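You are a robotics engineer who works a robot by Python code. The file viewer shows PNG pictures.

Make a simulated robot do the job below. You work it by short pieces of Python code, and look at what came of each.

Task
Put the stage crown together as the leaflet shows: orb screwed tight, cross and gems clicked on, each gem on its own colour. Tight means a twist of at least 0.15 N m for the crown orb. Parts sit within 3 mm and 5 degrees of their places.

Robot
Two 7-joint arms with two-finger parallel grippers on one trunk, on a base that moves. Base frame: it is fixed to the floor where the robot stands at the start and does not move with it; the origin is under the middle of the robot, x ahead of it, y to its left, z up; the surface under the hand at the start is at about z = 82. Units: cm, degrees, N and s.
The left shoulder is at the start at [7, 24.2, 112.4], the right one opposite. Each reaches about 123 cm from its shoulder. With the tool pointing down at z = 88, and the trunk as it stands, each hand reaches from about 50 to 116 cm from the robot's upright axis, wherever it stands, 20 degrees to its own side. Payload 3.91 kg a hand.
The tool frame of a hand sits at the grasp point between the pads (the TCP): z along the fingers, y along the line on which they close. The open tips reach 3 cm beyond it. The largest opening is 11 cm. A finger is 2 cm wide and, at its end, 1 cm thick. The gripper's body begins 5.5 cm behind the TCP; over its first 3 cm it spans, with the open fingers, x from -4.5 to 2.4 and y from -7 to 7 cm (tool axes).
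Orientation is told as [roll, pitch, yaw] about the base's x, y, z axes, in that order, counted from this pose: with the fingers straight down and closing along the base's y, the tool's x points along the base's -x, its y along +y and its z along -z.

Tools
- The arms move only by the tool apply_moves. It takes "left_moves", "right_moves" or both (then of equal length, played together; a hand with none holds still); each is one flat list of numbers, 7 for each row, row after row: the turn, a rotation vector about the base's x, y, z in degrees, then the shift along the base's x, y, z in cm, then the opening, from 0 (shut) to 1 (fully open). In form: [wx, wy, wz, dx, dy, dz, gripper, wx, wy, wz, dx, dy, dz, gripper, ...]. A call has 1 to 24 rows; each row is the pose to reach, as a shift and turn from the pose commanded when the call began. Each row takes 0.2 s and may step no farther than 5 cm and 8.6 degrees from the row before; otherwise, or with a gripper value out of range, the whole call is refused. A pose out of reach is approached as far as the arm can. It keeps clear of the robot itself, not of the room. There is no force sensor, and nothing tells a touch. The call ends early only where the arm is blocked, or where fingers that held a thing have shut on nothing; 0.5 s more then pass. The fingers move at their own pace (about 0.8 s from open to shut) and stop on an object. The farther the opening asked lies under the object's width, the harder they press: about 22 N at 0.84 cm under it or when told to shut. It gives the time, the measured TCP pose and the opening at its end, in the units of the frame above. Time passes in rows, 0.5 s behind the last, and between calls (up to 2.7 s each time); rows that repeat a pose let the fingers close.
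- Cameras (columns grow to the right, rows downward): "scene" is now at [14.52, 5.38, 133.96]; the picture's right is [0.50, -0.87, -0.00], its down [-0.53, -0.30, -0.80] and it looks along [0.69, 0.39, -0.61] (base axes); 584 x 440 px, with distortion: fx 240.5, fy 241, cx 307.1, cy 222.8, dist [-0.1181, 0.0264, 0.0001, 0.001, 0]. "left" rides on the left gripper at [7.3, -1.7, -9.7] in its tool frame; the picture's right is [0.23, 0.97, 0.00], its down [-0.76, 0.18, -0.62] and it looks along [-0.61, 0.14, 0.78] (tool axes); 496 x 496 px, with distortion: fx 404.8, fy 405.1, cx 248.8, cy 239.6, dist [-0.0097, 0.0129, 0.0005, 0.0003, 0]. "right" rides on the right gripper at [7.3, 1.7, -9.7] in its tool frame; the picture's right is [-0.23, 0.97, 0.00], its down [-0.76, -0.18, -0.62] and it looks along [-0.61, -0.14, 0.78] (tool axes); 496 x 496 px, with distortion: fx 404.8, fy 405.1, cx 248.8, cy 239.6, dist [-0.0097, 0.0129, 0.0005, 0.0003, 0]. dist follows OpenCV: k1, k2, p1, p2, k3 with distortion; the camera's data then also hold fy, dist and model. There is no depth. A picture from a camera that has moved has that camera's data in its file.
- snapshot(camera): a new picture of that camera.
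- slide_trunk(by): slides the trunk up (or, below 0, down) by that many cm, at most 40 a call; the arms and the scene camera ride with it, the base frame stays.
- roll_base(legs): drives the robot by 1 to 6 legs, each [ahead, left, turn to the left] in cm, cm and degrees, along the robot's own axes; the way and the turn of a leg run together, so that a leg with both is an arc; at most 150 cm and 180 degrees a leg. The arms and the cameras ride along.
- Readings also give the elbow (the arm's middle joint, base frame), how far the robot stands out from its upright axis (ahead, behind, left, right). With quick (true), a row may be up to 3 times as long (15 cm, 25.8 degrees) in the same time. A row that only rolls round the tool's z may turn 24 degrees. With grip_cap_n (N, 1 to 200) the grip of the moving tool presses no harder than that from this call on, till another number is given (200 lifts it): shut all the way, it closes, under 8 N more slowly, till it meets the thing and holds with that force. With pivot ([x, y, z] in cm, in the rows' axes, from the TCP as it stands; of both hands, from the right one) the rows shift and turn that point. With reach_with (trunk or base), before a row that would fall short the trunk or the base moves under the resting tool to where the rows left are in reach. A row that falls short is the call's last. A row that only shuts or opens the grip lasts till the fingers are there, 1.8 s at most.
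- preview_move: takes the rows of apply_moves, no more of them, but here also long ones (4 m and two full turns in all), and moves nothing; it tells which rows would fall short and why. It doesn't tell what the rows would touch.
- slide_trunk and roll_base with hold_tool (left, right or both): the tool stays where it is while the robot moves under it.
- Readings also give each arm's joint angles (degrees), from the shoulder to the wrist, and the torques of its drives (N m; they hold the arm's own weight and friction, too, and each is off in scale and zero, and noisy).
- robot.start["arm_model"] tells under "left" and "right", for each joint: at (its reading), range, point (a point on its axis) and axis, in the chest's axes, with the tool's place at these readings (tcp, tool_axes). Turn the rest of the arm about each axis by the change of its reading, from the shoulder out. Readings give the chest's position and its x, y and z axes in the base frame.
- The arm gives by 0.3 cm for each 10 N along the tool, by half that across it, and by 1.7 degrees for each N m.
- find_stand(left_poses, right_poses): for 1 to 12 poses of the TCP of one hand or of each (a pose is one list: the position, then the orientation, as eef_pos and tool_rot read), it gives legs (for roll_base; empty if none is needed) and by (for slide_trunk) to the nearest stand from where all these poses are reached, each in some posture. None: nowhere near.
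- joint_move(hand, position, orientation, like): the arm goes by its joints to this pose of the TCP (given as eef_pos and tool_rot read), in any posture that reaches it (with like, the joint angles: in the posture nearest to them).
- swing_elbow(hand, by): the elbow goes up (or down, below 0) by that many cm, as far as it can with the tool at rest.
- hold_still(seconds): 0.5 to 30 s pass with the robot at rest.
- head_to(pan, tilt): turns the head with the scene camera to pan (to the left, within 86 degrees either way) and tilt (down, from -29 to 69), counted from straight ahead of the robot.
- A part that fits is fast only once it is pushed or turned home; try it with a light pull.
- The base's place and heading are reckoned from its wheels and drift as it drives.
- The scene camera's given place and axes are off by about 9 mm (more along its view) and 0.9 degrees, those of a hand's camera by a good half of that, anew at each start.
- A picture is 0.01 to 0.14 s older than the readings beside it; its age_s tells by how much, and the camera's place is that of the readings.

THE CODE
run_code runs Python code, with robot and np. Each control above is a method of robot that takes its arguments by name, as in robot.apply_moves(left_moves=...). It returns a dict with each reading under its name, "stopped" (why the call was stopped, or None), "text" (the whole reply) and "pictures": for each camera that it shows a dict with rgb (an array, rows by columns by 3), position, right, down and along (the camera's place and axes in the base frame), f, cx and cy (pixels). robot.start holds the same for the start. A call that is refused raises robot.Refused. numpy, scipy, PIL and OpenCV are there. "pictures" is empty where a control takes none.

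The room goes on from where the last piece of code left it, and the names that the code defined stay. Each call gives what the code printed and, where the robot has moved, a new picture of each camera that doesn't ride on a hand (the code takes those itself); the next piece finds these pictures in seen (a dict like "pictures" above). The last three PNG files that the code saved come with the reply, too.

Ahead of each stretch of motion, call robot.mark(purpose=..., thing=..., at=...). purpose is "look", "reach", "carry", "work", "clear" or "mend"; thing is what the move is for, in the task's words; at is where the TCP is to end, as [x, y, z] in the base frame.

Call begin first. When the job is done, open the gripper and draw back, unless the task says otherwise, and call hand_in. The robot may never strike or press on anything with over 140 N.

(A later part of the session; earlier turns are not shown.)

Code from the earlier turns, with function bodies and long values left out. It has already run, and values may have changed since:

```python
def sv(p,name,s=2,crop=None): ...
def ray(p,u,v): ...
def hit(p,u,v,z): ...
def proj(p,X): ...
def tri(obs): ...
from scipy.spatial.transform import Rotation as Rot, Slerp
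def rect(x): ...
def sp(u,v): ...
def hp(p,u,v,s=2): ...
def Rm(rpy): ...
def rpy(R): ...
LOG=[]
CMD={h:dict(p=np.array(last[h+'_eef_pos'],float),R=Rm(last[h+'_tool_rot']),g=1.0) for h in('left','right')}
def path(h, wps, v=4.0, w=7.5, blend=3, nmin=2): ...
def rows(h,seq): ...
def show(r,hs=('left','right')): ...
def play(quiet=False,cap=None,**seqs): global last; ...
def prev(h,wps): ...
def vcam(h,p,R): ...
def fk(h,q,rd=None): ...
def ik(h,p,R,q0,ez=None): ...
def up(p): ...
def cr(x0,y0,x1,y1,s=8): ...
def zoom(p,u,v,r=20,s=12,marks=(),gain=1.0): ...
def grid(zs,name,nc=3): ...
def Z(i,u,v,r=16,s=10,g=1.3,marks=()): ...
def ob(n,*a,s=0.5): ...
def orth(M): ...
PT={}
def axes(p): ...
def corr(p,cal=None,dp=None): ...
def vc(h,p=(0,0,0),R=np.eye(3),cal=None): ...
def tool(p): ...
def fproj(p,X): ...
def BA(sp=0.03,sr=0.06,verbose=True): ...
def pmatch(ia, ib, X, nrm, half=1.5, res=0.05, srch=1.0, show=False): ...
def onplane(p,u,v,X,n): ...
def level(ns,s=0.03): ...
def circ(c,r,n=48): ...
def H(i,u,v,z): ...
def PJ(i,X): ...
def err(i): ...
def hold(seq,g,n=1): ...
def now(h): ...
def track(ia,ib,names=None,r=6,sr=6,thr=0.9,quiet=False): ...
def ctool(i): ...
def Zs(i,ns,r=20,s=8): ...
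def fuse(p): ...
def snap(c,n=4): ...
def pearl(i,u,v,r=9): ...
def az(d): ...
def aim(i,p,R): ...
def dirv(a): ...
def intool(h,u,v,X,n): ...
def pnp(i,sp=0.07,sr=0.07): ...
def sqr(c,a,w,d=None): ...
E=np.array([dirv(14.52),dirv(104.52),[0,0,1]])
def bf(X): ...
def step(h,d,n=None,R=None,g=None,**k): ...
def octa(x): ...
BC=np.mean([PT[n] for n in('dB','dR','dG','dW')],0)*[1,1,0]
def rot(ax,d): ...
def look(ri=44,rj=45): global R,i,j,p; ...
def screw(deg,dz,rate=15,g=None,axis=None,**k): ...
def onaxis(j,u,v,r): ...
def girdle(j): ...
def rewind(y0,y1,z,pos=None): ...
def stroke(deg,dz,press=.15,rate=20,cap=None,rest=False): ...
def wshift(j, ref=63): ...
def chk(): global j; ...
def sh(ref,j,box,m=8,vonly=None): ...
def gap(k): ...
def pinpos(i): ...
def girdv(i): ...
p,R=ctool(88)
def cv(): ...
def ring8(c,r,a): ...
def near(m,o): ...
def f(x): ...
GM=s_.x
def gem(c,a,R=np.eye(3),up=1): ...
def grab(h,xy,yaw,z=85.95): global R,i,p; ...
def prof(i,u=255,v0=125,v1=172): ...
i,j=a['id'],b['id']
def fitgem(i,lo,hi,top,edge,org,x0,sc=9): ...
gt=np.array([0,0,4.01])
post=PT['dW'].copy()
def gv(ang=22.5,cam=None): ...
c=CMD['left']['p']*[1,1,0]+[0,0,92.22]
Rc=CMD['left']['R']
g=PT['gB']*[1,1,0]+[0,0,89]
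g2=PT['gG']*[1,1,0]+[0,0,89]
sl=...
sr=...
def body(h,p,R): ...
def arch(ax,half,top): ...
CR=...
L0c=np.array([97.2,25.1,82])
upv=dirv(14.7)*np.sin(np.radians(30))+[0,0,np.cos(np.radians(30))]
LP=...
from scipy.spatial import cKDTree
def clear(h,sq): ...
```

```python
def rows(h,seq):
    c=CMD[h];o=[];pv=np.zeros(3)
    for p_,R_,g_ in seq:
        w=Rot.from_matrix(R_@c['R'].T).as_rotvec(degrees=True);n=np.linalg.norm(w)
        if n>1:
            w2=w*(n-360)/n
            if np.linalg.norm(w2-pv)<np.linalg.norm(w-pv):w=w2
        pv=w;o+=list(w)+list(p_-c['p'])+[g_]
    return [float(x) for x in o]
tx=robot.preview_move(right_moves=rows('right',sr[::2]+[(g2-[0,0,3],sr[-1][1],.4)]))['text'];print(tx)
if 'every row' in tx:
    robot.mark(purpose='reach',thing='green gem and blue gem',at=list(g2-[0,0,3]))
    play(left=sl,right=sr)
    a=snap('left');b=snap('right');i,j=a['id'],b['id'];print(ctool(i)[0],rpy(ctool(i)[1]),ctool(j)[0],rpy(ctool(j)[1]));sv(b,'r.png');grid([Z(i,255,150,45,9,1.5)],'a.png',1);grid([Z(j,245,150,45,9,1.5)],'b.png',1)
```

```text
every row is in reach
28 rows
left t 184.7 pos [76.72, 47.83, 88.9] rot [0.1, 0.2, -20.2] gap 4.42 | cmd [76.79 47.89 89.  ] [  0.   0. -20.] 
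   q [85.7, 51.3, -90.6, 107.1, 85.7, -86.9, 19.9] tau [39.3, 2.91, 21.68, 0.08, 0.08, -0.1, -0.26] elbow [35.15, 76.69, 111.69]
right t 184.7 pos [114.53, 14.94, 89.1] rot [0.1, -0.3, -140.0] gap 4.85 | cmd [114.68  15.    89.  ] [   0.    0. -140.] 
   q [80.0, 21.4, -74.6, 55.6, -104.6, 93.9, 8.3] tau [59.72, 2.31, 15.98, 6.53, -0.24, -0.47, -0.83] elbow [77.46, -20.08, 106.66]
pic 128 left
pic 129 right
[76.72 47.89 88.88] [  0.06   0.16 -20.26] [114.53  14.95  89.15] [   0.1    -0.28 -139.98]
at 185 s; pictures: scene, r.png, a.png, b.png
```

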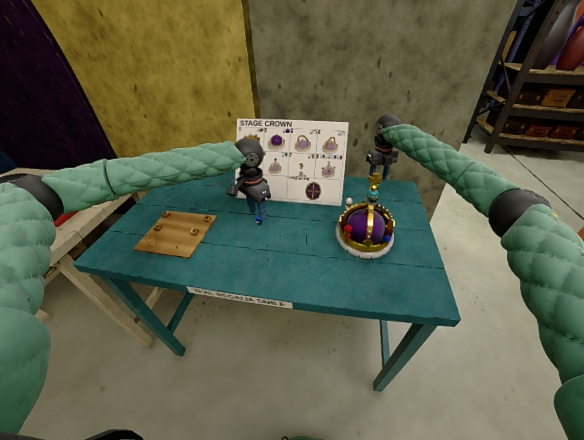

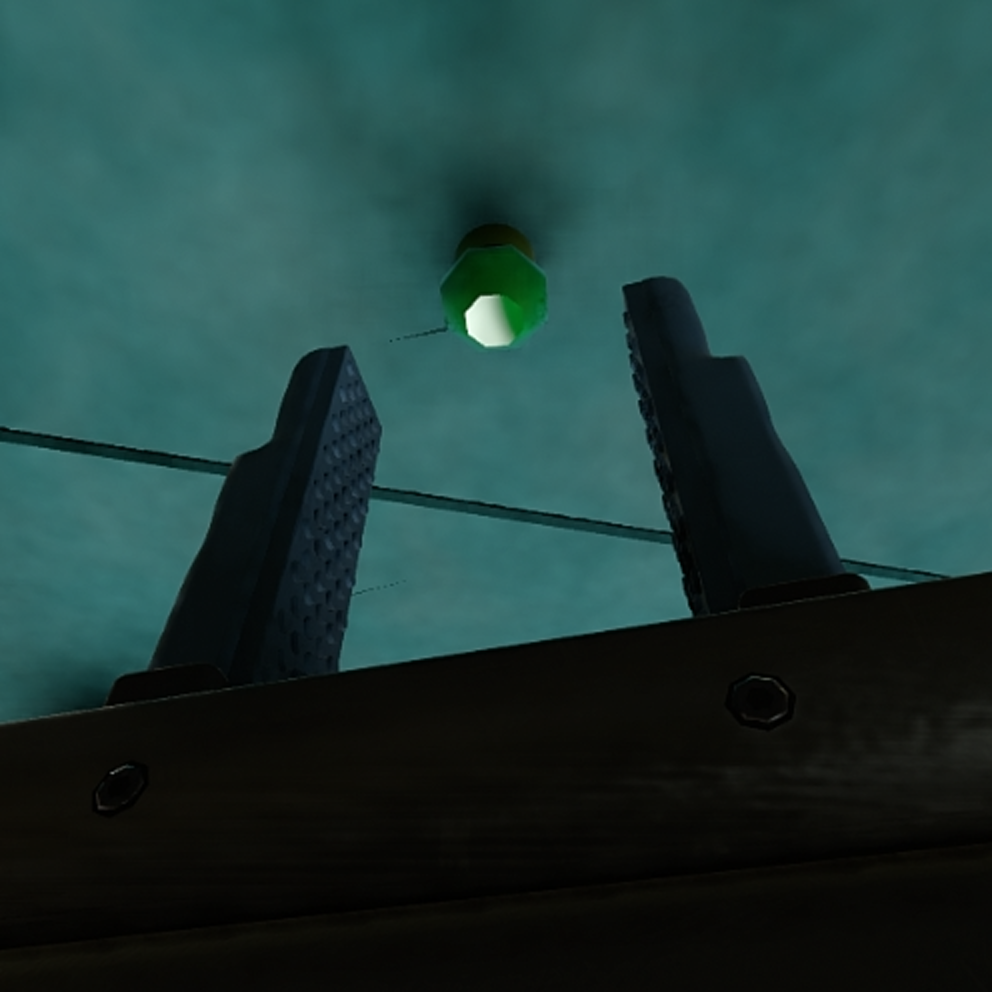

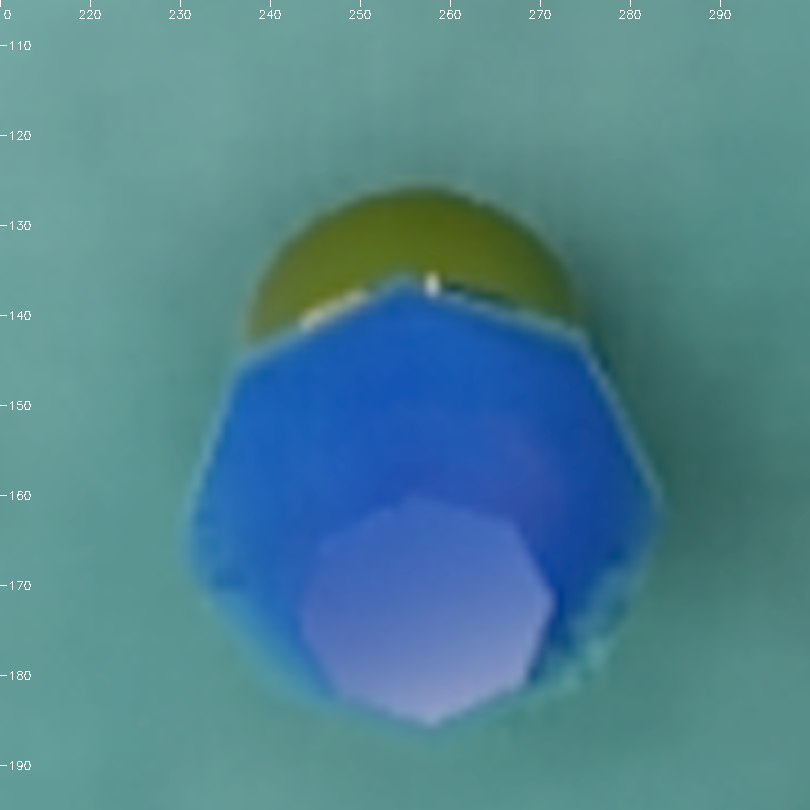

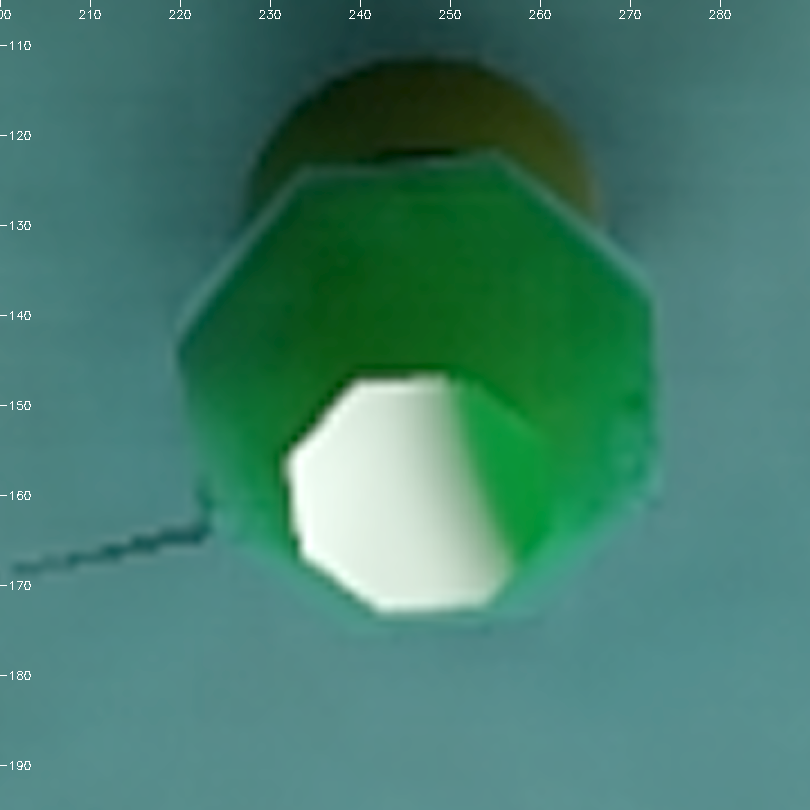

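```python
xb,yb=fitgem(128,[(402,273),(585,330),(238,358),(662,497)],[(432,737),(605,672)],(426,610),183,np.array([210,105]),-15);print(xb,yb)
for TZ in(82.3,81.7,82.02):xg,yg=fitgem(129,[(301,165),(500,150),(653,280),(177,320)],[(662,490),(203,528),(345,630),(532,618)],(418,494),57,np.array([200,105]),-145);print(TZ,xg,yg)
def gseq(h,xy,yaw,z):
    g=np.array([xy[0],xy[1],z]);return path(h,[(g+[0,0,1.5],Rm((0,0,yaw)),None),(g,None,0.32)],v=[1.5,1.0],blend=2)
sl=gseq('left',xb,yb,85.95);sr=gseq('right',xg+[.07,.02],yg,85.9)
n=max(len(sl),len(sr));sl+=[sl[-1]]*(n-len(sl));sr+=[sr[-1]]*(n-len(sr))
play(left=hold(sl,0),right=hold(sr,0))
a=snap('left');b=snap('right');i,j=a['id'],b['id']
for k,xy in((i,xb),(j,xg)):p,R=ctool(k);print(p,rpy(R),R.T@(np.r_[xy,TZ]-p))
print(prof(i),prof(j,243))
grid([Z(i,255,190,45,7,1.3,fproj(vc('left'),gem([0,0,3.9],22.5,up=-1))),Z(j,243,190,45,7,1.5,fproj(vc('right'),gem([0,0,3.9],22.5,up=-1)))],'a.png',2)
```

```text
[76.95 47.99 41.65] 0.5046654792873828
[76.95 47.99] -25.847408647064924
[114.7   15.02   8.93] 0.4078775165760182
82.3 [114.7   15.02] -148.56780652313347
[114.44  14.89   8.92] 0.6832240842624464
81.7 [114.44  14.89] -148.57600902794064
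[114.58  14.96   8.93] 0.3943499831686919
82.02 [114.58  14.96] -148.57171693006495
6 rows
left t 186.7 pos [76.92, 47.94, 85.91] rot [0.0, -0.1, -25.6] gap 2.0 | cmd [76.95 47.99 85.95] [  0.     0.   -25.85] 
   q [83.7, 51.1, -91.2, 106.5, 83.8, -84.9, 14.1] tau [40.13, 3.47, 21.15, 1.21, -0.14, -0.25, -0.46] elbow [35.23, 76.31, 110.64]
right t 186.7 pos [114.55, 14.77, 86.07] rot [0.2, -0.3, -148.7] gap 2.05 | cmd [114.65  14.98  85.9 ] [   0.      0.   -148.57] 
   q [78.3, 21.3, -74.8, 55.1, -105.6, 92.2, 16.6] tau [62.17, 5.15, 14.46, 4.64, -0.29, -0.52, -0.63] elbow [77.35, -20.21, 104.9]
pic 130 left
pic 131 right
[76.96 47.96 85.87] [  0.01  -0.15 -25.7 ] [0.03 0.02 3.85]
[114.44  14.77  86.12] [   0.18   -0.27 -148.67] [ 0.24 -0.1   4.1 ]
[152.7, 166.8, 168.3] [156.4]
at 187 s; pictures: scene, a.png
```

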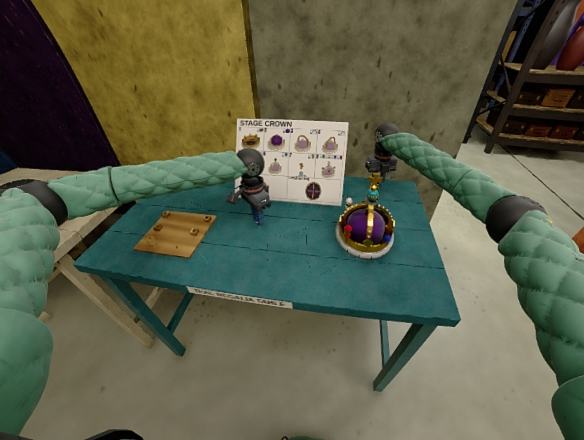

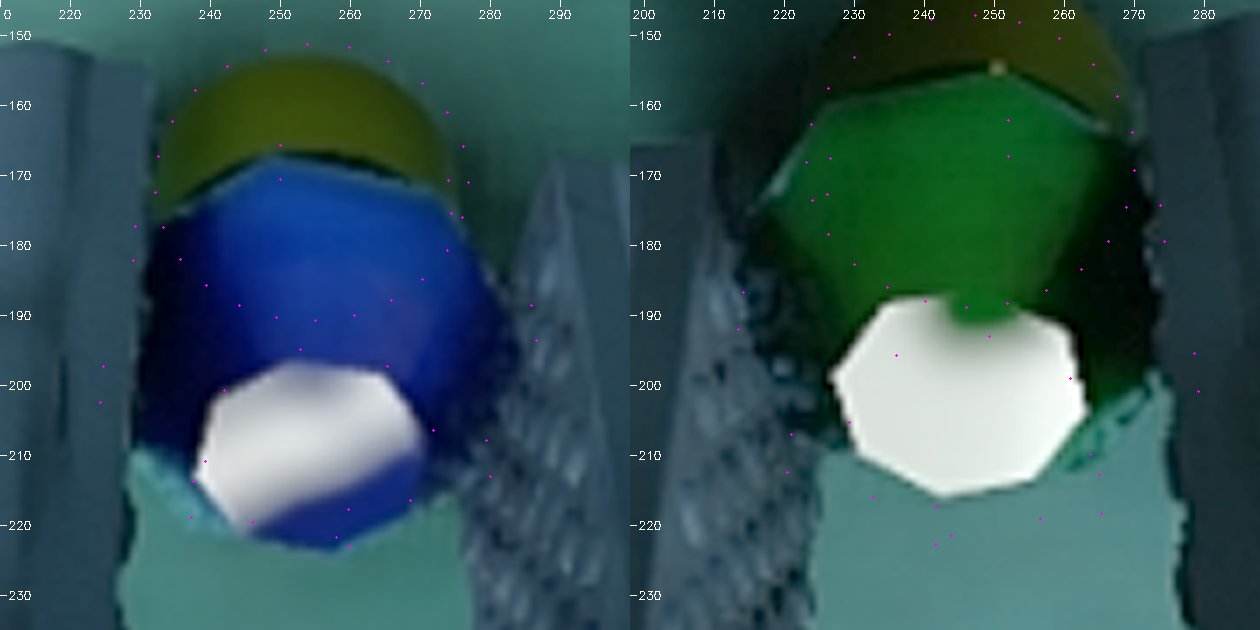

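```python
top=np.array([(832+1087)/2-630,(294+497)/2])/7+[198,145]
gtg=intool('right',*top,[0,0,4.05-GM[6]],[0,0,1])+[0,0,GM[6]];gtb=np.array([-.02,-.02,3.83]);print(gtg)
gt=gtg;Rt=Rm((0,0,153.7));post=(PT['dG']+PT['pG'])/2;post[2]=88.15
t=post+[0,0,1.8]-Rt@gt;c=CMD['right']['p']
sr=path('right',[(c+[0,0,4],None,None),((104,10,96),Rm((0,0,-187)),None),(t+[.6,-.3,3.5],Rt,None),(t+[0,0,1],None,None),(t,None,None)],v=[2.5,4,4,2,.8],w=8)
cl=CMD['left']['p']
sl=path('left',[(cl+[0,0,4],None,None),((69,27,98),Rm((0,0,5)),None)],v=[2,2.5],w=5)
if min(clear('right',sr),clear('left',sl))>1.5:
    robot.mark(purpose='carry',thing='green gem',at=list(t-[0,0,1.8]))
    play(left=sl,right=sr)
def lookr(h='right'):
    global i,p,R
    i=snap(h)['id'];p,R=ctool(i);print('foot-post',p+R@gt-post,'err',p-CMD[h]['p'],rpy(R),prof(i,245 if h=='right' else 255,110))
lookr();sv(LOG[i],'r.png');grid([Z(i,245,160,60,8,1.4,PJ(i,np.r_[gem(gt,22.5,up=-1)@R.T+p,circ(post,.98,24),circ(post-[0,0,.95],.98,24),circ(post,.29,12)]))],'a.png',1)
```

```text
[ 0.15 -0.01  4.05]
right crown [13.6 13.8 13.9 13.7 13.2 12.7 11.5  9.8  7.8  5.6  3.9  2.8  2.4  2.4
  2.4] 
 leaflet [ 6.8  6.9  7.   7.3  7.9  8.5  9.4 10.6 12.  13.6 14.5 14.8 14.5 14.3
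 14.3]
left crown [20.  20.2 20.3 19.8 18.8 17.6 16.5 15.6 14.8 14.  12.7 11.5 10.7 10.4
 10.4] 
 leaflet [ 9.9 10.4 11.3 12.5 14.  15.7 17.4 19.  20.8 22.4 24.2 25.8 27.2 28.1
 28.3]
15 rows
left t 190.9 pos [68.95, 26.95, 97.75] rot [0.1, 0.1, 5.2] gap 2.0 | cmd [69. 27. 98.] [0. 0. 5.] 
   q [90.6, 39.7, -87.1, 121.7, 91.6, -92.7, 71.4] tau [40.17, -0.36, 20.58, -1.91, -0.05, -0.25, -0.46] elbow [44.86, 70.73, 115.2]
right t 190.9 pos [93.35, 9.41, 94.2] rot [0.0, -0.2, 153.8] gap 2.05 | cmd [93.54  9.5  94.  ] [  0.    0.  153.7] 
   q [76.6, 39.1, -72.1, 98.4, -99.4, 100.4, 98.8] tau [47.92, 6.29, 20.27, 4.51, -0.26, -0.88, -0.62] elbow [74.24, -36.67, 105.49]
pic 132 right
foot-post [-0.21 -0.16  2.02] err [-0.2  -0.16  0.22] [  0.02  -0.21 153.85] [153.8, 155.5]
at 191 s; pictures: scene, r.png, a.png
```

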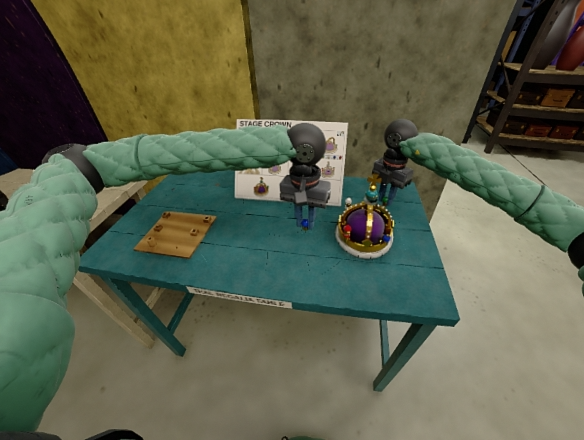

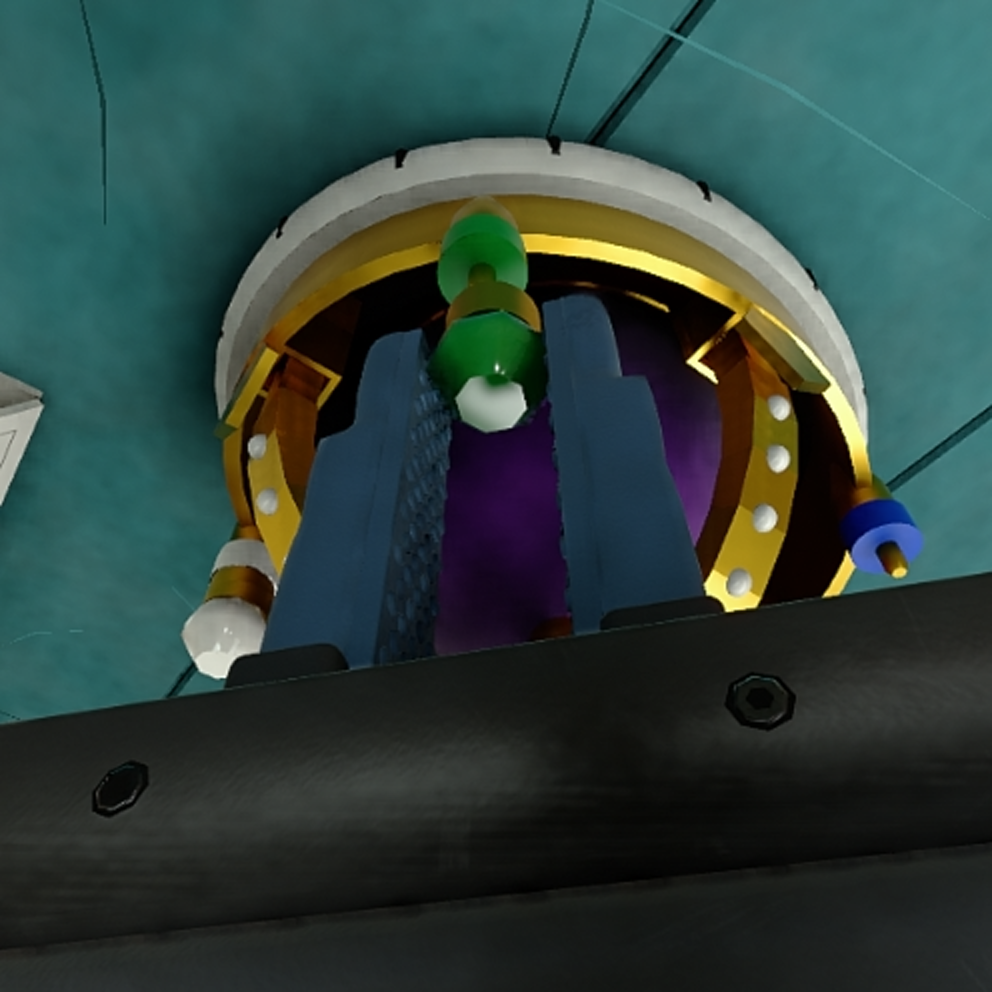

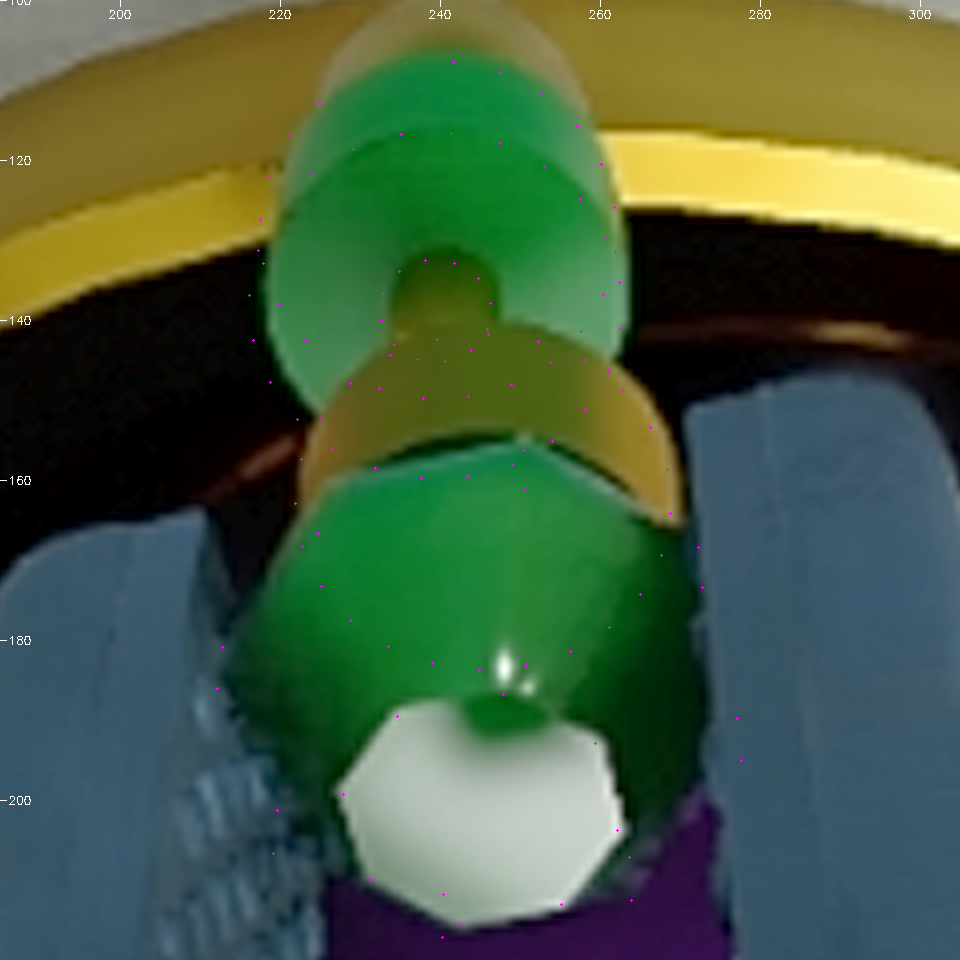

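```python
pp=H(i,240.7,137.3,88.15);d=(pp-(p+R@(gt+[.02,0,0])))*[1,1,0];print(pp-post,d)
c=CMD['right']['p']+d;Rc=CMD['right']['R']
play(right=[(c-[0,0,z],Rc,0) for z in(.3,.65,.95)])
lookr();grid([Z(i,245,160,60,8,1.4,PJ(i,np.r_[gem(gt,22.5,up=-1)@R.T+p,circ(post,.98,24),circ(post-[0,0,.95],.98,24),circ(post,.29,12)]))],'a.png',1)
```

```text
[ 0.02 -0.09  0.  ] [ 0.21  0.08 -0.  ]
3 rows
right t 191.7 pos [93.56, 9.41, 93.15] rot [0.0, -0.2, 153.8] gap 2.05 | cmd [93.75  9.58 93.05] [  0.    0.  153.7] 
   q [76.1, 39.0, -72.4, 98.1, -99.9, 99.8, 98.5] tau [47.19, 5.93, 20.84, 4.04, -0.16, -0.62, -0.76] elbow [73.95, -36.71, 105.02]
pic 133 right
foot-post [-0.05 -0.11  1.02] err [-0.25 -0.19  0.17] [  0.08  -0.2  153.84] [116.6, 126.7, 139.7, 153.8, 155.6]
at 192 s; pictures: scene, a.png
```

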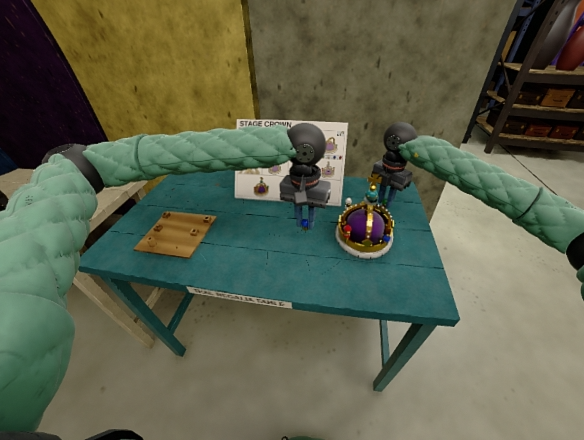

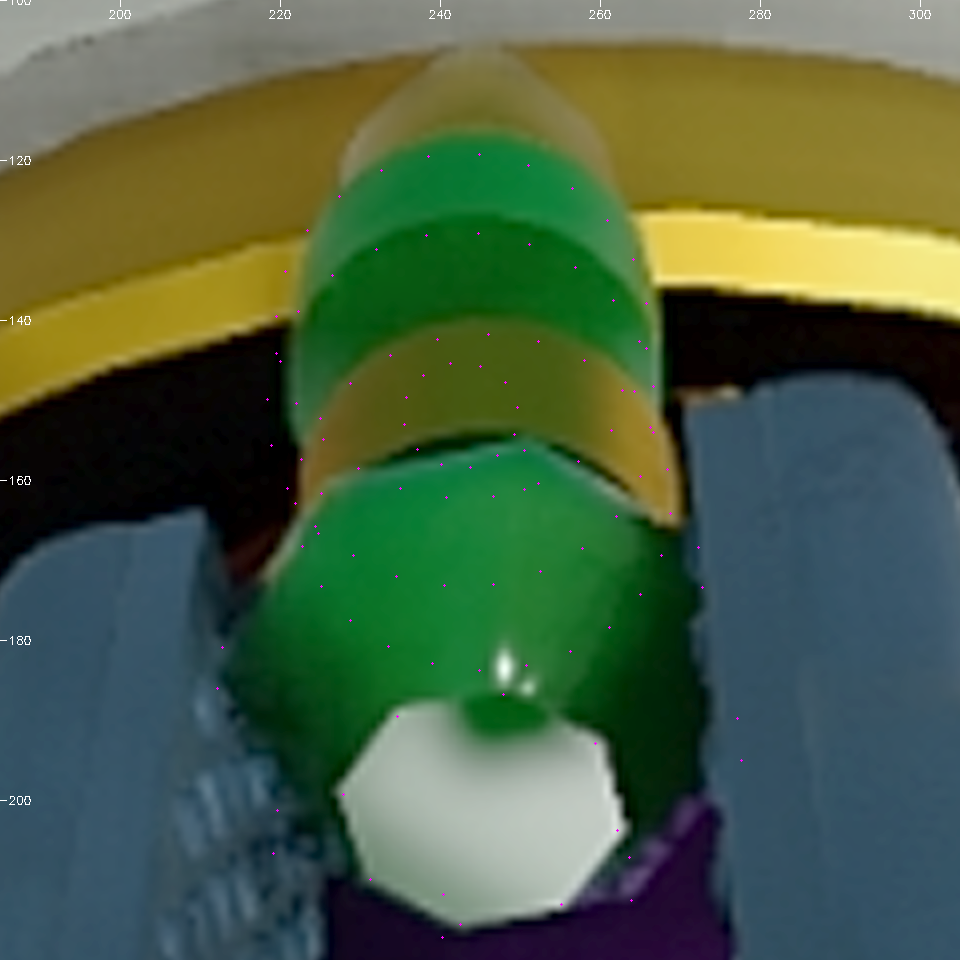

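```python
c=CMD['right']['p']+[.03,.05,0]
robot.mark(purpose='work',thing='green gem',at=list(c-[0,0,1.05]))
play(right=[(c-[0,0,z],Rc,0) for z in(.25,.55,.85,1.1)])
lookr();grid([Z(i,245,160,60,6,1.4)],'a.png',1)
```

```text
4 rows
right t 192.8 pos [93.67, 9.56, 92.18] rot [-0.1, -0.2, 153.8] gap 2.05 | cmd [93.78  9.63 91.95] [  0.    0.  153.7] 
   q [75.4, 39.0, -72.6, 97.9, -100.4, 99.0, 98.4] tau [46.74, 6.88, 18.26, 4.81, -0.68, -0.61, -0.61] elbow [74.22, -36.62, 104.59]
pic 134 right
foot-post [0.07 0.02 0.04] err [-0.16 -0.12  0.29] [ -0.09  -0.27 153.84] [113.5, 126.6, 138.5, 153.8, 155.6]
at 193 s; pictures: scene, a.png
```

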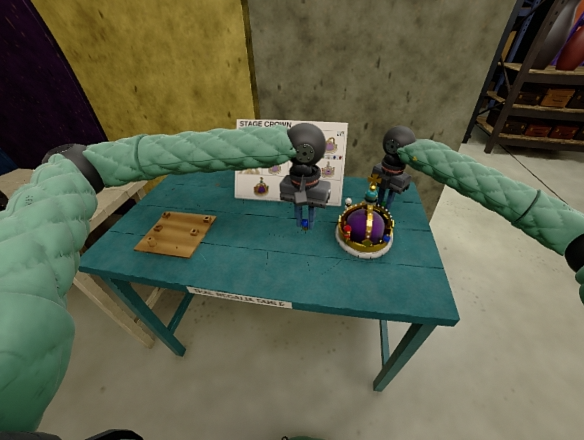

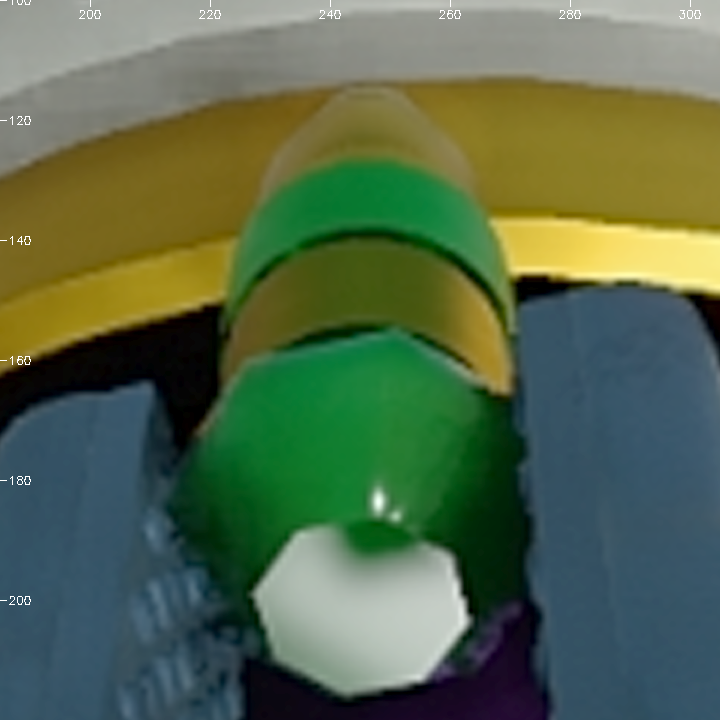

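```python
step('right',[0,0,-.48],2)
lookr();z0=Z(i,245,160,60,5,1.4)
step('right',[0,0,.66],3)
lookr();grid([z0,Z(i,245,160,60,5,1.4)],'a.png',2)
```

```text
2 rows
right t 193.4 pos [93.67, 9.56, 92.18] rot [-0.1, -0.1, 153.8] gap 2.05 | cmd [93.78  9.63 91.47] [  0.    0.  153.7] 
   q [75.4, 38.9, -72.6, 97.8, -100.6, 99.0, 98.4] tau [39.02, 4.21, 12.45, 3.59, -0.32, -0.97, -0.86] elbow [74.36, -36.54, 104.46]
pic 135 right
foot-post [0.07 0.02 0.04] err [-0.16 -0.12  0.77] [ -0.07  -0.16 153.82] [113.7, 116.6, 127.5, 138.6, 140.3, 153.8, 155.6]
3 rows
right t 194.2 pos [93.68, 9.56, 92.18] rot [0.0, -0.2, 153.8] gap 2.05 | cmd [93.78  9.63 92.13] [  0.    0.  153.7] 
   q [75.5, 38.9, -72.6, 97.9, -100.5, 99.2, 98.4] tau [48.41, 8.09, 19.92, 4.54, -0.46, -0.94, -0.88] elbow [74.02, -36.57, 104.67]
pic 136 right
foot-post [0.04 0.06 0.02] err [-0.19 -0.08  0.09] [ -0.04  -0.23 153.87] [114.3, 116.6, 127.6, 138.5, 140.4, 155.5]
at 194 s; pictures: scene, a.png
```

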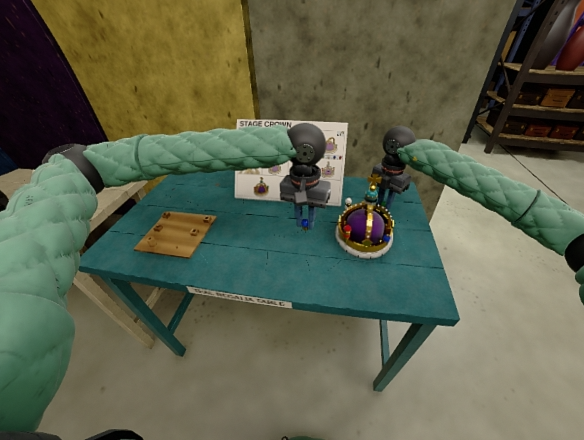

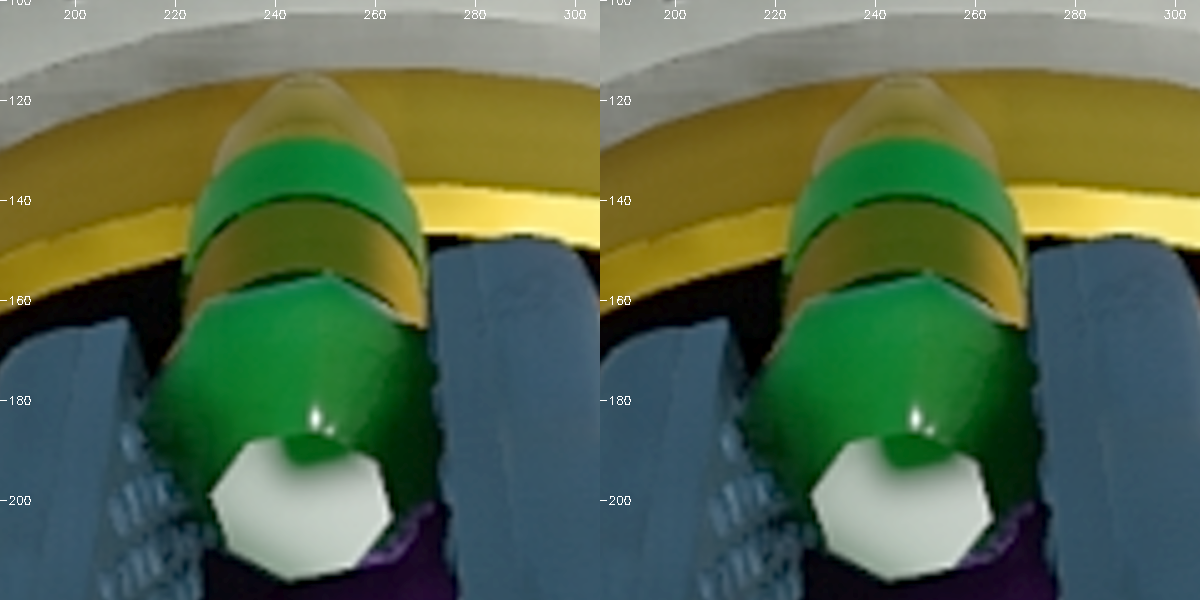

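```python
step('right',[0,0,.08],1)
lookr();grid([Z(i,245,160,60,5,1.4)],'a.png',1)
```

```text
1 rows
right t 194.6 pos [93.67, 9.56, 92.18] rot [0.0, -0.1, 153.8] gap 2.05 | cmd [93.78  9.63 92.21] [  0.    0.  153.7] 
   q [75.5, 38.9, -72.6, 98.0, -100.5, 99.2, 98.4] tau [49.91, 4.77, 22.23, 6.21, -0.11, -0.51, -0.69] elbow [74.09, -36.75, 104.45]
pic 137 right
foot-post [0.04 0.05 0.03] err [-0.19 -0.08  0.02] [ -0.05  -0.17 153.87] [114.3, 116.6, 127.6, 138.5, 140.4, 155.5]
at 195 s; pictures: scene, a.png
```

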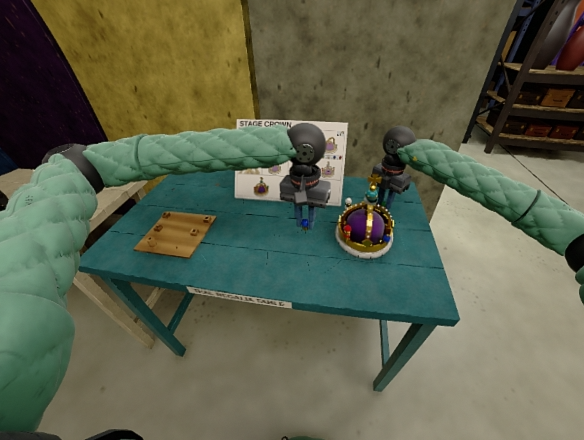

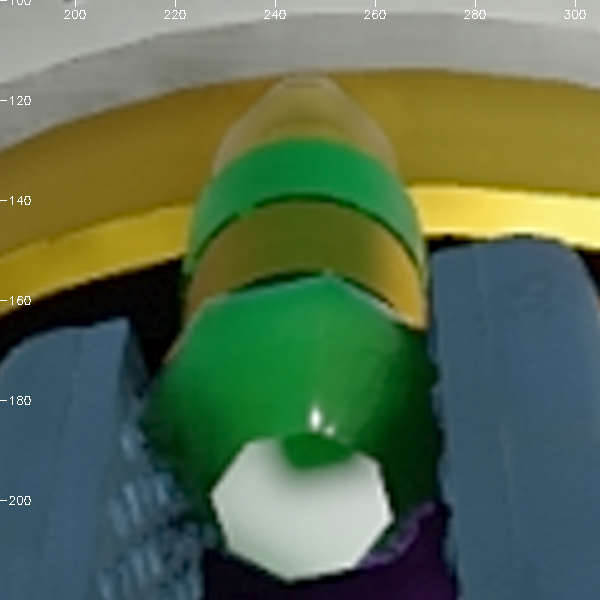

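```python
c=CMD['right']['p']-[0,0,.17];Rc=CMD['right']['R']
robot.mark(purpose='clear',thing='green gem',at=[101,0,104])
play(right=[(c,Rc,0.4)],quiet=True)
sr=path('right',[(c+[0,0,3.5],None,None),((97.5,7,99),None,.6),((101.5,0,104),Rm((0,-30,146)),1)],v=[2,3,3],w=6)
gt=gtb;Rt=Rm((0,0,55.3));post=(PT['dB']+PT['pB'])/2;post[2]=88.15
t=post+[0,0,1.8]-Rt@gt
sl=path('left',[((72,13,98),Rm((0,0,42)),None),(t+[-.4,-.6,3.5],Rt,None),(t+[0,0,1],None,None),(t,None,None)],v=[3,3,2,.8],w=6.5)
CR=np.r_[CR,[PT['dW']+[0,0,2.6]]]
n=max(len(sl),len(sr));sl+=[sl[-1]]*(n-len(sl));sr+=[sr[-1]]*(n-len(sr))
mm=min(cKDTree(body('left',a_[0],a_[1])).query(body('right',b_[0],b_[1]))[0].min() for a_,b_ in zip(sl,sr));print('hands',mm)
if min(clear('right',sr),clear('left',sl))>1.5 and mm>4:
    robot.mark(purpose='carry',thing='blue gem',at=list(t-[0,0,1.8]))
    play(left=sl,right=sr)
    b=snap('right');j=b['id'];sv(up(b),'r.png')
    lookr('left');grid([Z(i,255,165,60,8,1.4,PJ(i,np.r_[gem(gt,22.5,up=-1)@R.T+p,circ(post,.98,24),circ(post-[0,0,.95],.98,24),circ(post,.29,12)]))],'a.png',1)
```

```text
hands 11.434935502479284
right crown [ 2.3  2.3  3.   4.8  7.1  9.2 11.  12.7 14.4 15.8 16.7 17.  17.  17.
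 17. ] 
 leaflet [13.5 13.9 14.5 15.3 16.3 17.4 18.7 19.9 21.3 22.5 23.3 23.5 23.5 23.5
 23.5]
left crown [10.   9.1  7.7  6.6  6.2  5.5  4.2  3.7  3.6  3.8  3.1  2.9  2.5  2.4
  2.4] 
 leaflet [28.4 28.6 29.  28.8 28.7 28.8 28.7 28.4 28.  27.7 27.2 26.6 26.  25.8
 25.7]
15 rows
left t 199.5 pos [80.49, 6.06, 93.72] rot [0.1, 0.0, 55.2] gap 2.0 | cmd [80.51  6.05 93.78] [ 0.   0.  55.3] 
   q [89.2, 14.0, -90.0, 100.9, 88.6, -89.8, 126.2] tau [47.2, -0.29, 23.06, -1.11, 0.01, 0.03, -0.39] elbow [59.67, 51.92, 113.65]
right t 199.5 pos [101.43, -0.04, 103.98] rot [0.0, -30.1, 146.2] gap 10.9 | cmd [101.5   0.  104. ] [  0. -30. 146.] 
   q [82.7, 43.0, -69.8, 78.6, -67.9, 104.8, 90.9] tau [50.79, 7.37, 17.16, 3.47, 0.25, -0.56, -0.54] elbow [73.54, -40.13, 110.61]
pic 138 right
pic 139 left
foot-post [ 0.02 -0.03  1.71] err [ 0.02 -0.03 -0.09] [ 0.08 -0.06 55.19] [112.7, 123.6, 147.6, 152.8, 166.7, 168.4]
at 199 s; pictures: scene, r.png, a.png
```

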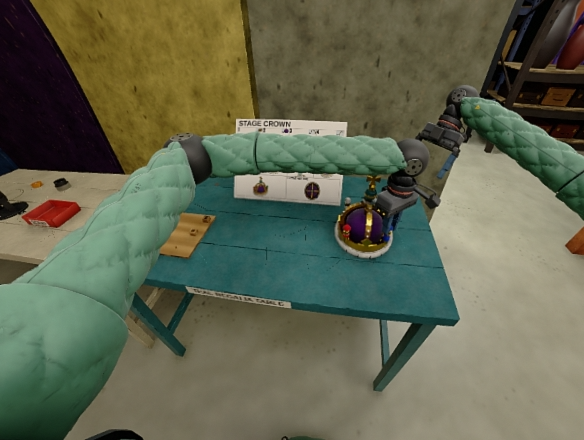

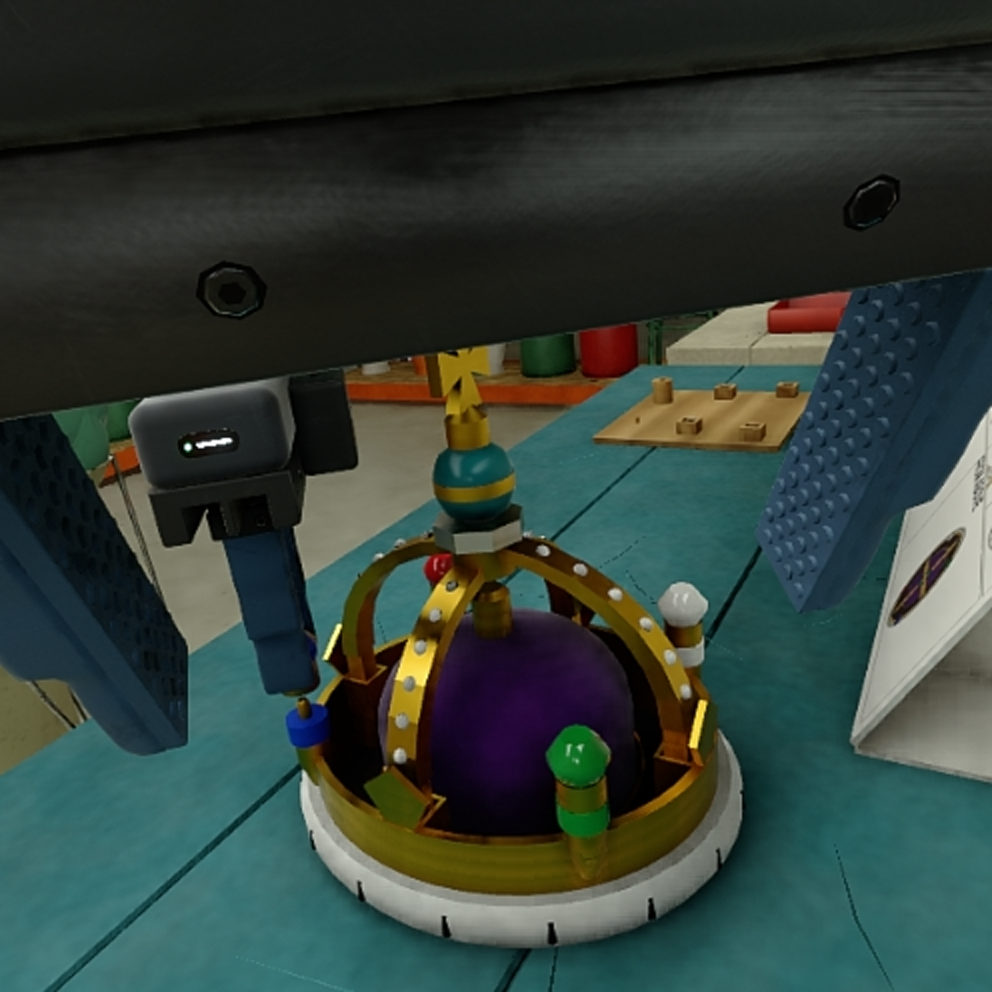

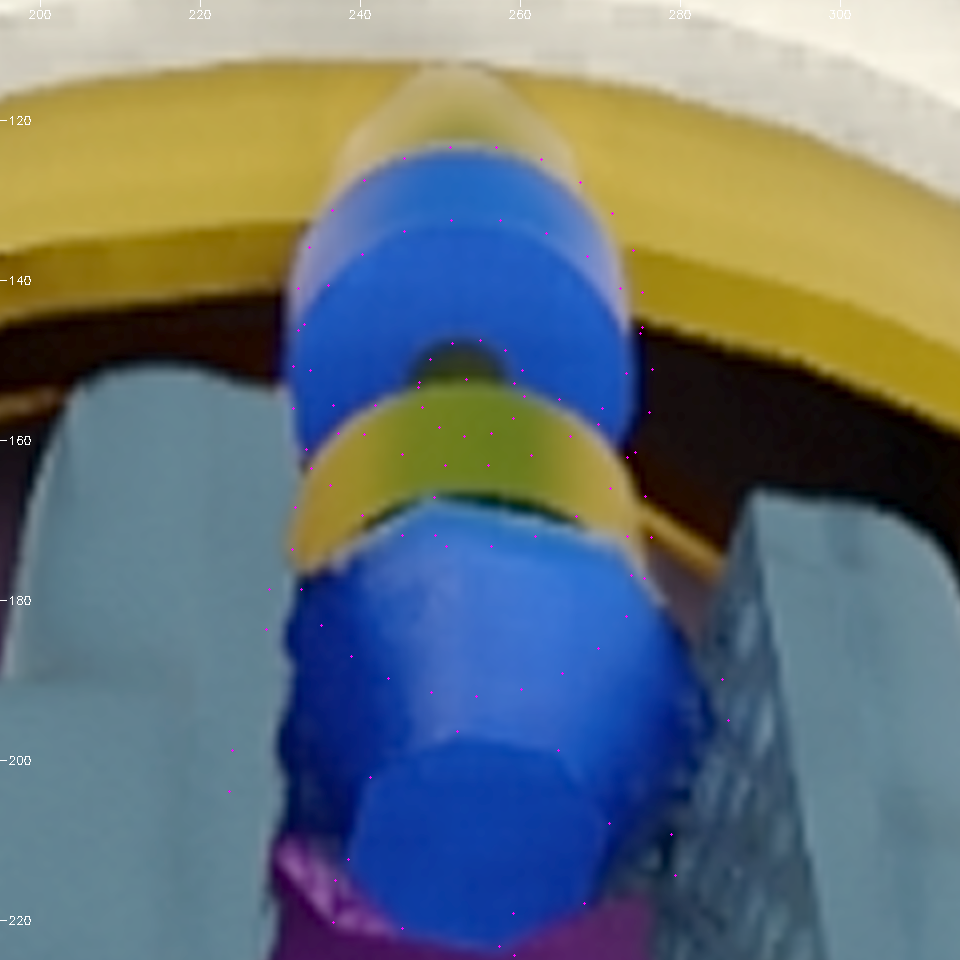

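```python
pp=H(i,252.4,153.6,88.15);d=(pp-(p+R@gt))*[1,1,0];print(d)
c=CMD['left']['p']*[1,1,0]+d*.8;Rc=CMD['left']['R']
robot.mark(purpose='work',thing='blue gem',at=list(c+[0,0,92]))
play(left=[(c+[0,0,z],Rc,0) for z in(93.4,93.05,92.7,92.35,92.0)])
lookr('left');grid([Z(i,255,165,60,5,1.4)],'a.png',1)
```

```text
[ 0.05  0.   -0.  ]
5 rows
left t 200.8 pos [80.56, 6.02, 92.13] rot [0.2, 0.0, 55.2] gap 2.0 | cmd [80.55  6.06 92.  ] [ 0.   0.  55.3] 
   q [88.2, 13.9, -90.6, 100.7, 87.6, -89.2, 126.1] tau [43.5, -0.02, 18.68, -0.72, 0.06, 0.07, -0.33] elbow [59.5, 52.05, 112.97]
pic 140 left
foot-post [ 0.06 -0.09  0.07] err [ 0.03 -0.1   0.05] [ 0.17 -0.03 55.07] [115.7, 117.3, 126.5, 137.7, 140.5, 153.4, 166.7, 168.4]
at 201 s; pictures: scene, a.png
```

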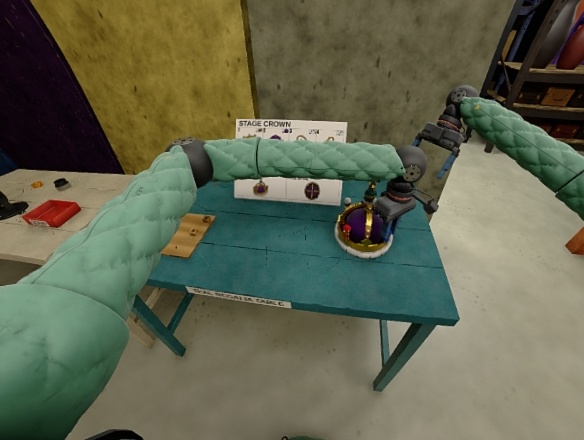

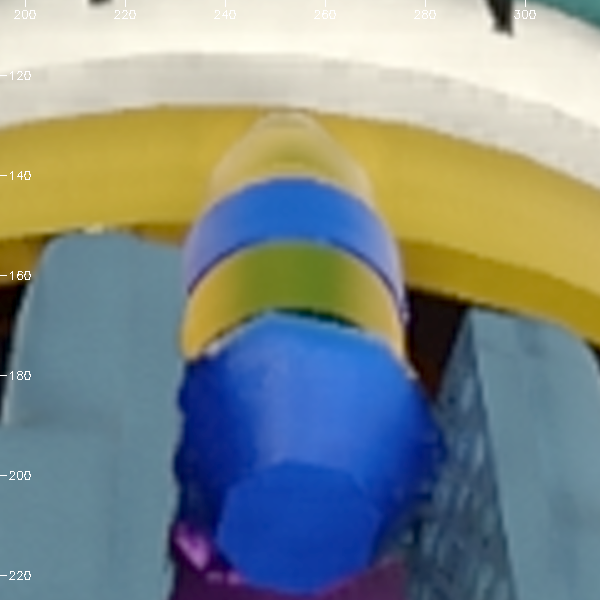

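```python
step('left',[0,0,-.4],2)
lookr('left');z0=Z(i,255,165,60,5,1.4)
step('left',[0,0,.71],3)
lookr('left');grid([z0,Z(i,255,165,60,5,1.4)],'a.png',2)
```

```text
2 rows
left t 201.3 pos [80.56, 6.02, 92.12] rot [0.2, 0.0, 55.2] gap 2.03 | cmd [80.55  6.06 91.6 ] [ 0.   0.  55.3] 
   q [88.2, 13.9, -90.6, 100.5, 87.6, -89.2, 126.0] tau [37.79, 0.21, 13.37, -1.58, -0.78, 0.28, -0.45] elbow [59.62, 51.7, 112.52]
pic 141 left
foot-post [ 0.06 -0.09  0.05] err [ 0.03 -0.1   0.43] [ 0.17 -0.02 55.06] [115.7, 117.3, 126.5, 140.5, 153.4, 166.7, 168.4]
3 rows
left t 202.1 pos [80.57, 6.01, 92.12] rot [0.3, 0.1, 55.2] gap 2.04 | cmd [80.55  6.06 92.31] [ 0.   0.  55.3] 
   q [88.2, 13.9, -90.5, 100.6, 87.7, -89.4, 126.0] tau [48.87, 0.9, 24.92, -0.41, -0.71, -0.19, -0.4] elbow [59.62, 51.7, 112.52]
pic 142 left
foot-post [ 0.01 -0.08  0.07] err [-0.   -0.09 -0.26] [ 0.28  0.1  55.15] [115.8, 117.2, 126.5, 140.5, 153.4, 166.7, 168.4]
at 202 s; pictures: scene, a.png
```

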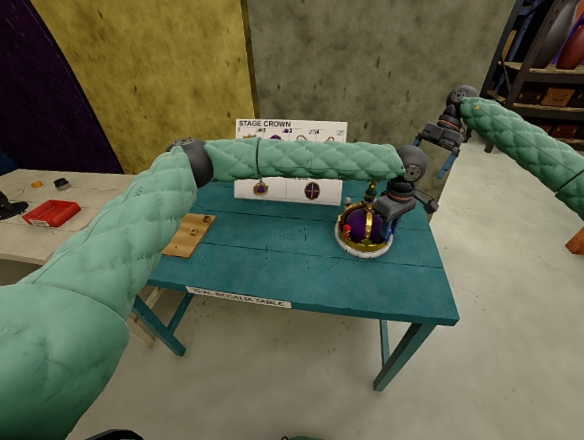

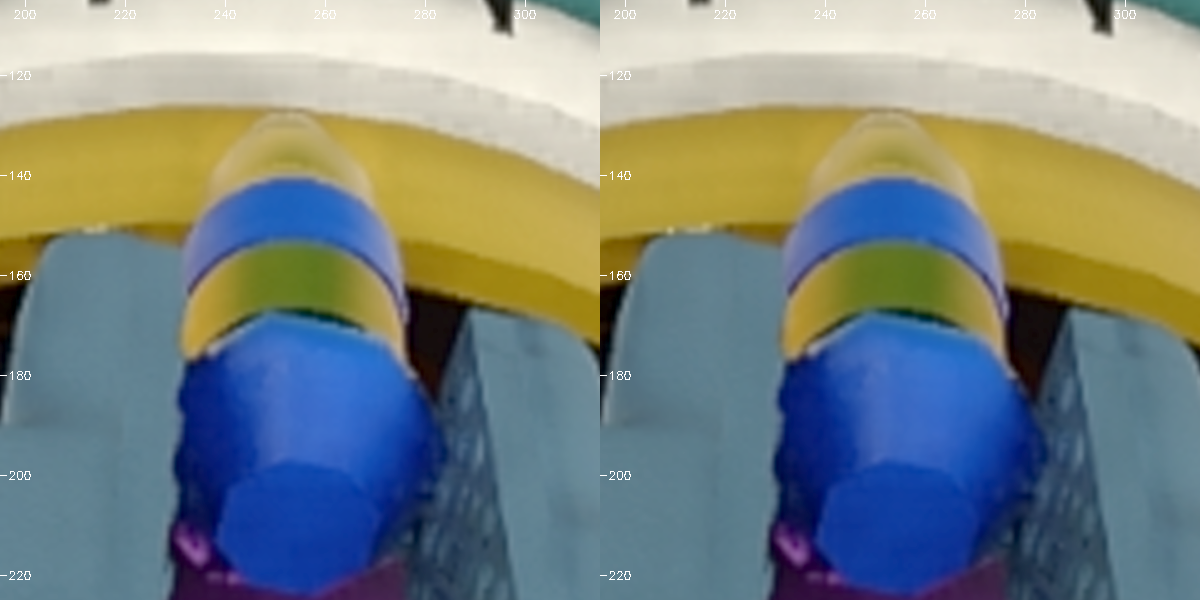

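```python
c=CMD['left']['p']-[0,0,.16];Rc=CMD['left']['R']
robot.mark(purpose='clear',thing='blue gem',at=[66,7,106])
sl=path('left',[(c+[0,0,3.5],None,None),((76,3.5,99),None,.6),((66,7,106),Rm((0,-30,8)),1)],v=[2,3,3.5],w=7)
if clear('left',sl)>1.5:
    play(left=[(c,Rc,0.4)],quiet=True)
    sl=path('left',[(c+[0,0,3.5],None,None),((76,3.5,99),None,.6),((66,7,106),Rm((0,-30,8)),1)],v=[2,3,3.5],w=7)
    play(left=sl)
a=snap('left');b=snap('right');s_=snap('scene');i,j=a['id'],b['id']
sv(up(a),'l.png',3.5,(90,185,400,496));sv(up(b),'r.png',3.5,(90,165,400,486));sv(s_,'s.png',3,(60,100,480,340))
```

```text
left crown [ 2.4  2.4  3.   4.6  6.7  8.2  9.2  9.9 10.9 11.9 13.  14.2 15.1 15.8
 16. ] 
 leaflet [25.3 25.7 26.7 28.6 30.7 32.5 33.7 34.6 35.4 36.1 36.9 37.8 38.5 39.
 39.1]
15 rows
left t 206.1 pos [66.13, 7.06, 105.92] rot [-0.3, -29.9, 8.4] gap 10.91 | cmd [ 66.   7. 106.] [  0. -30.   8.] 
   q [103.2, 18.8, -90.1, 130.1, 72.6, -92.3, 103.9] tau [39.0, 1.76, 18.92, -3.68, -0.6, -0.29, -0.34] elbow [56.03, 55.57, 126.19]
pic 143 left
pic 144 right
pic 145 scene
at 206 s; pictures: scene, l.png, r.png, s.png
```

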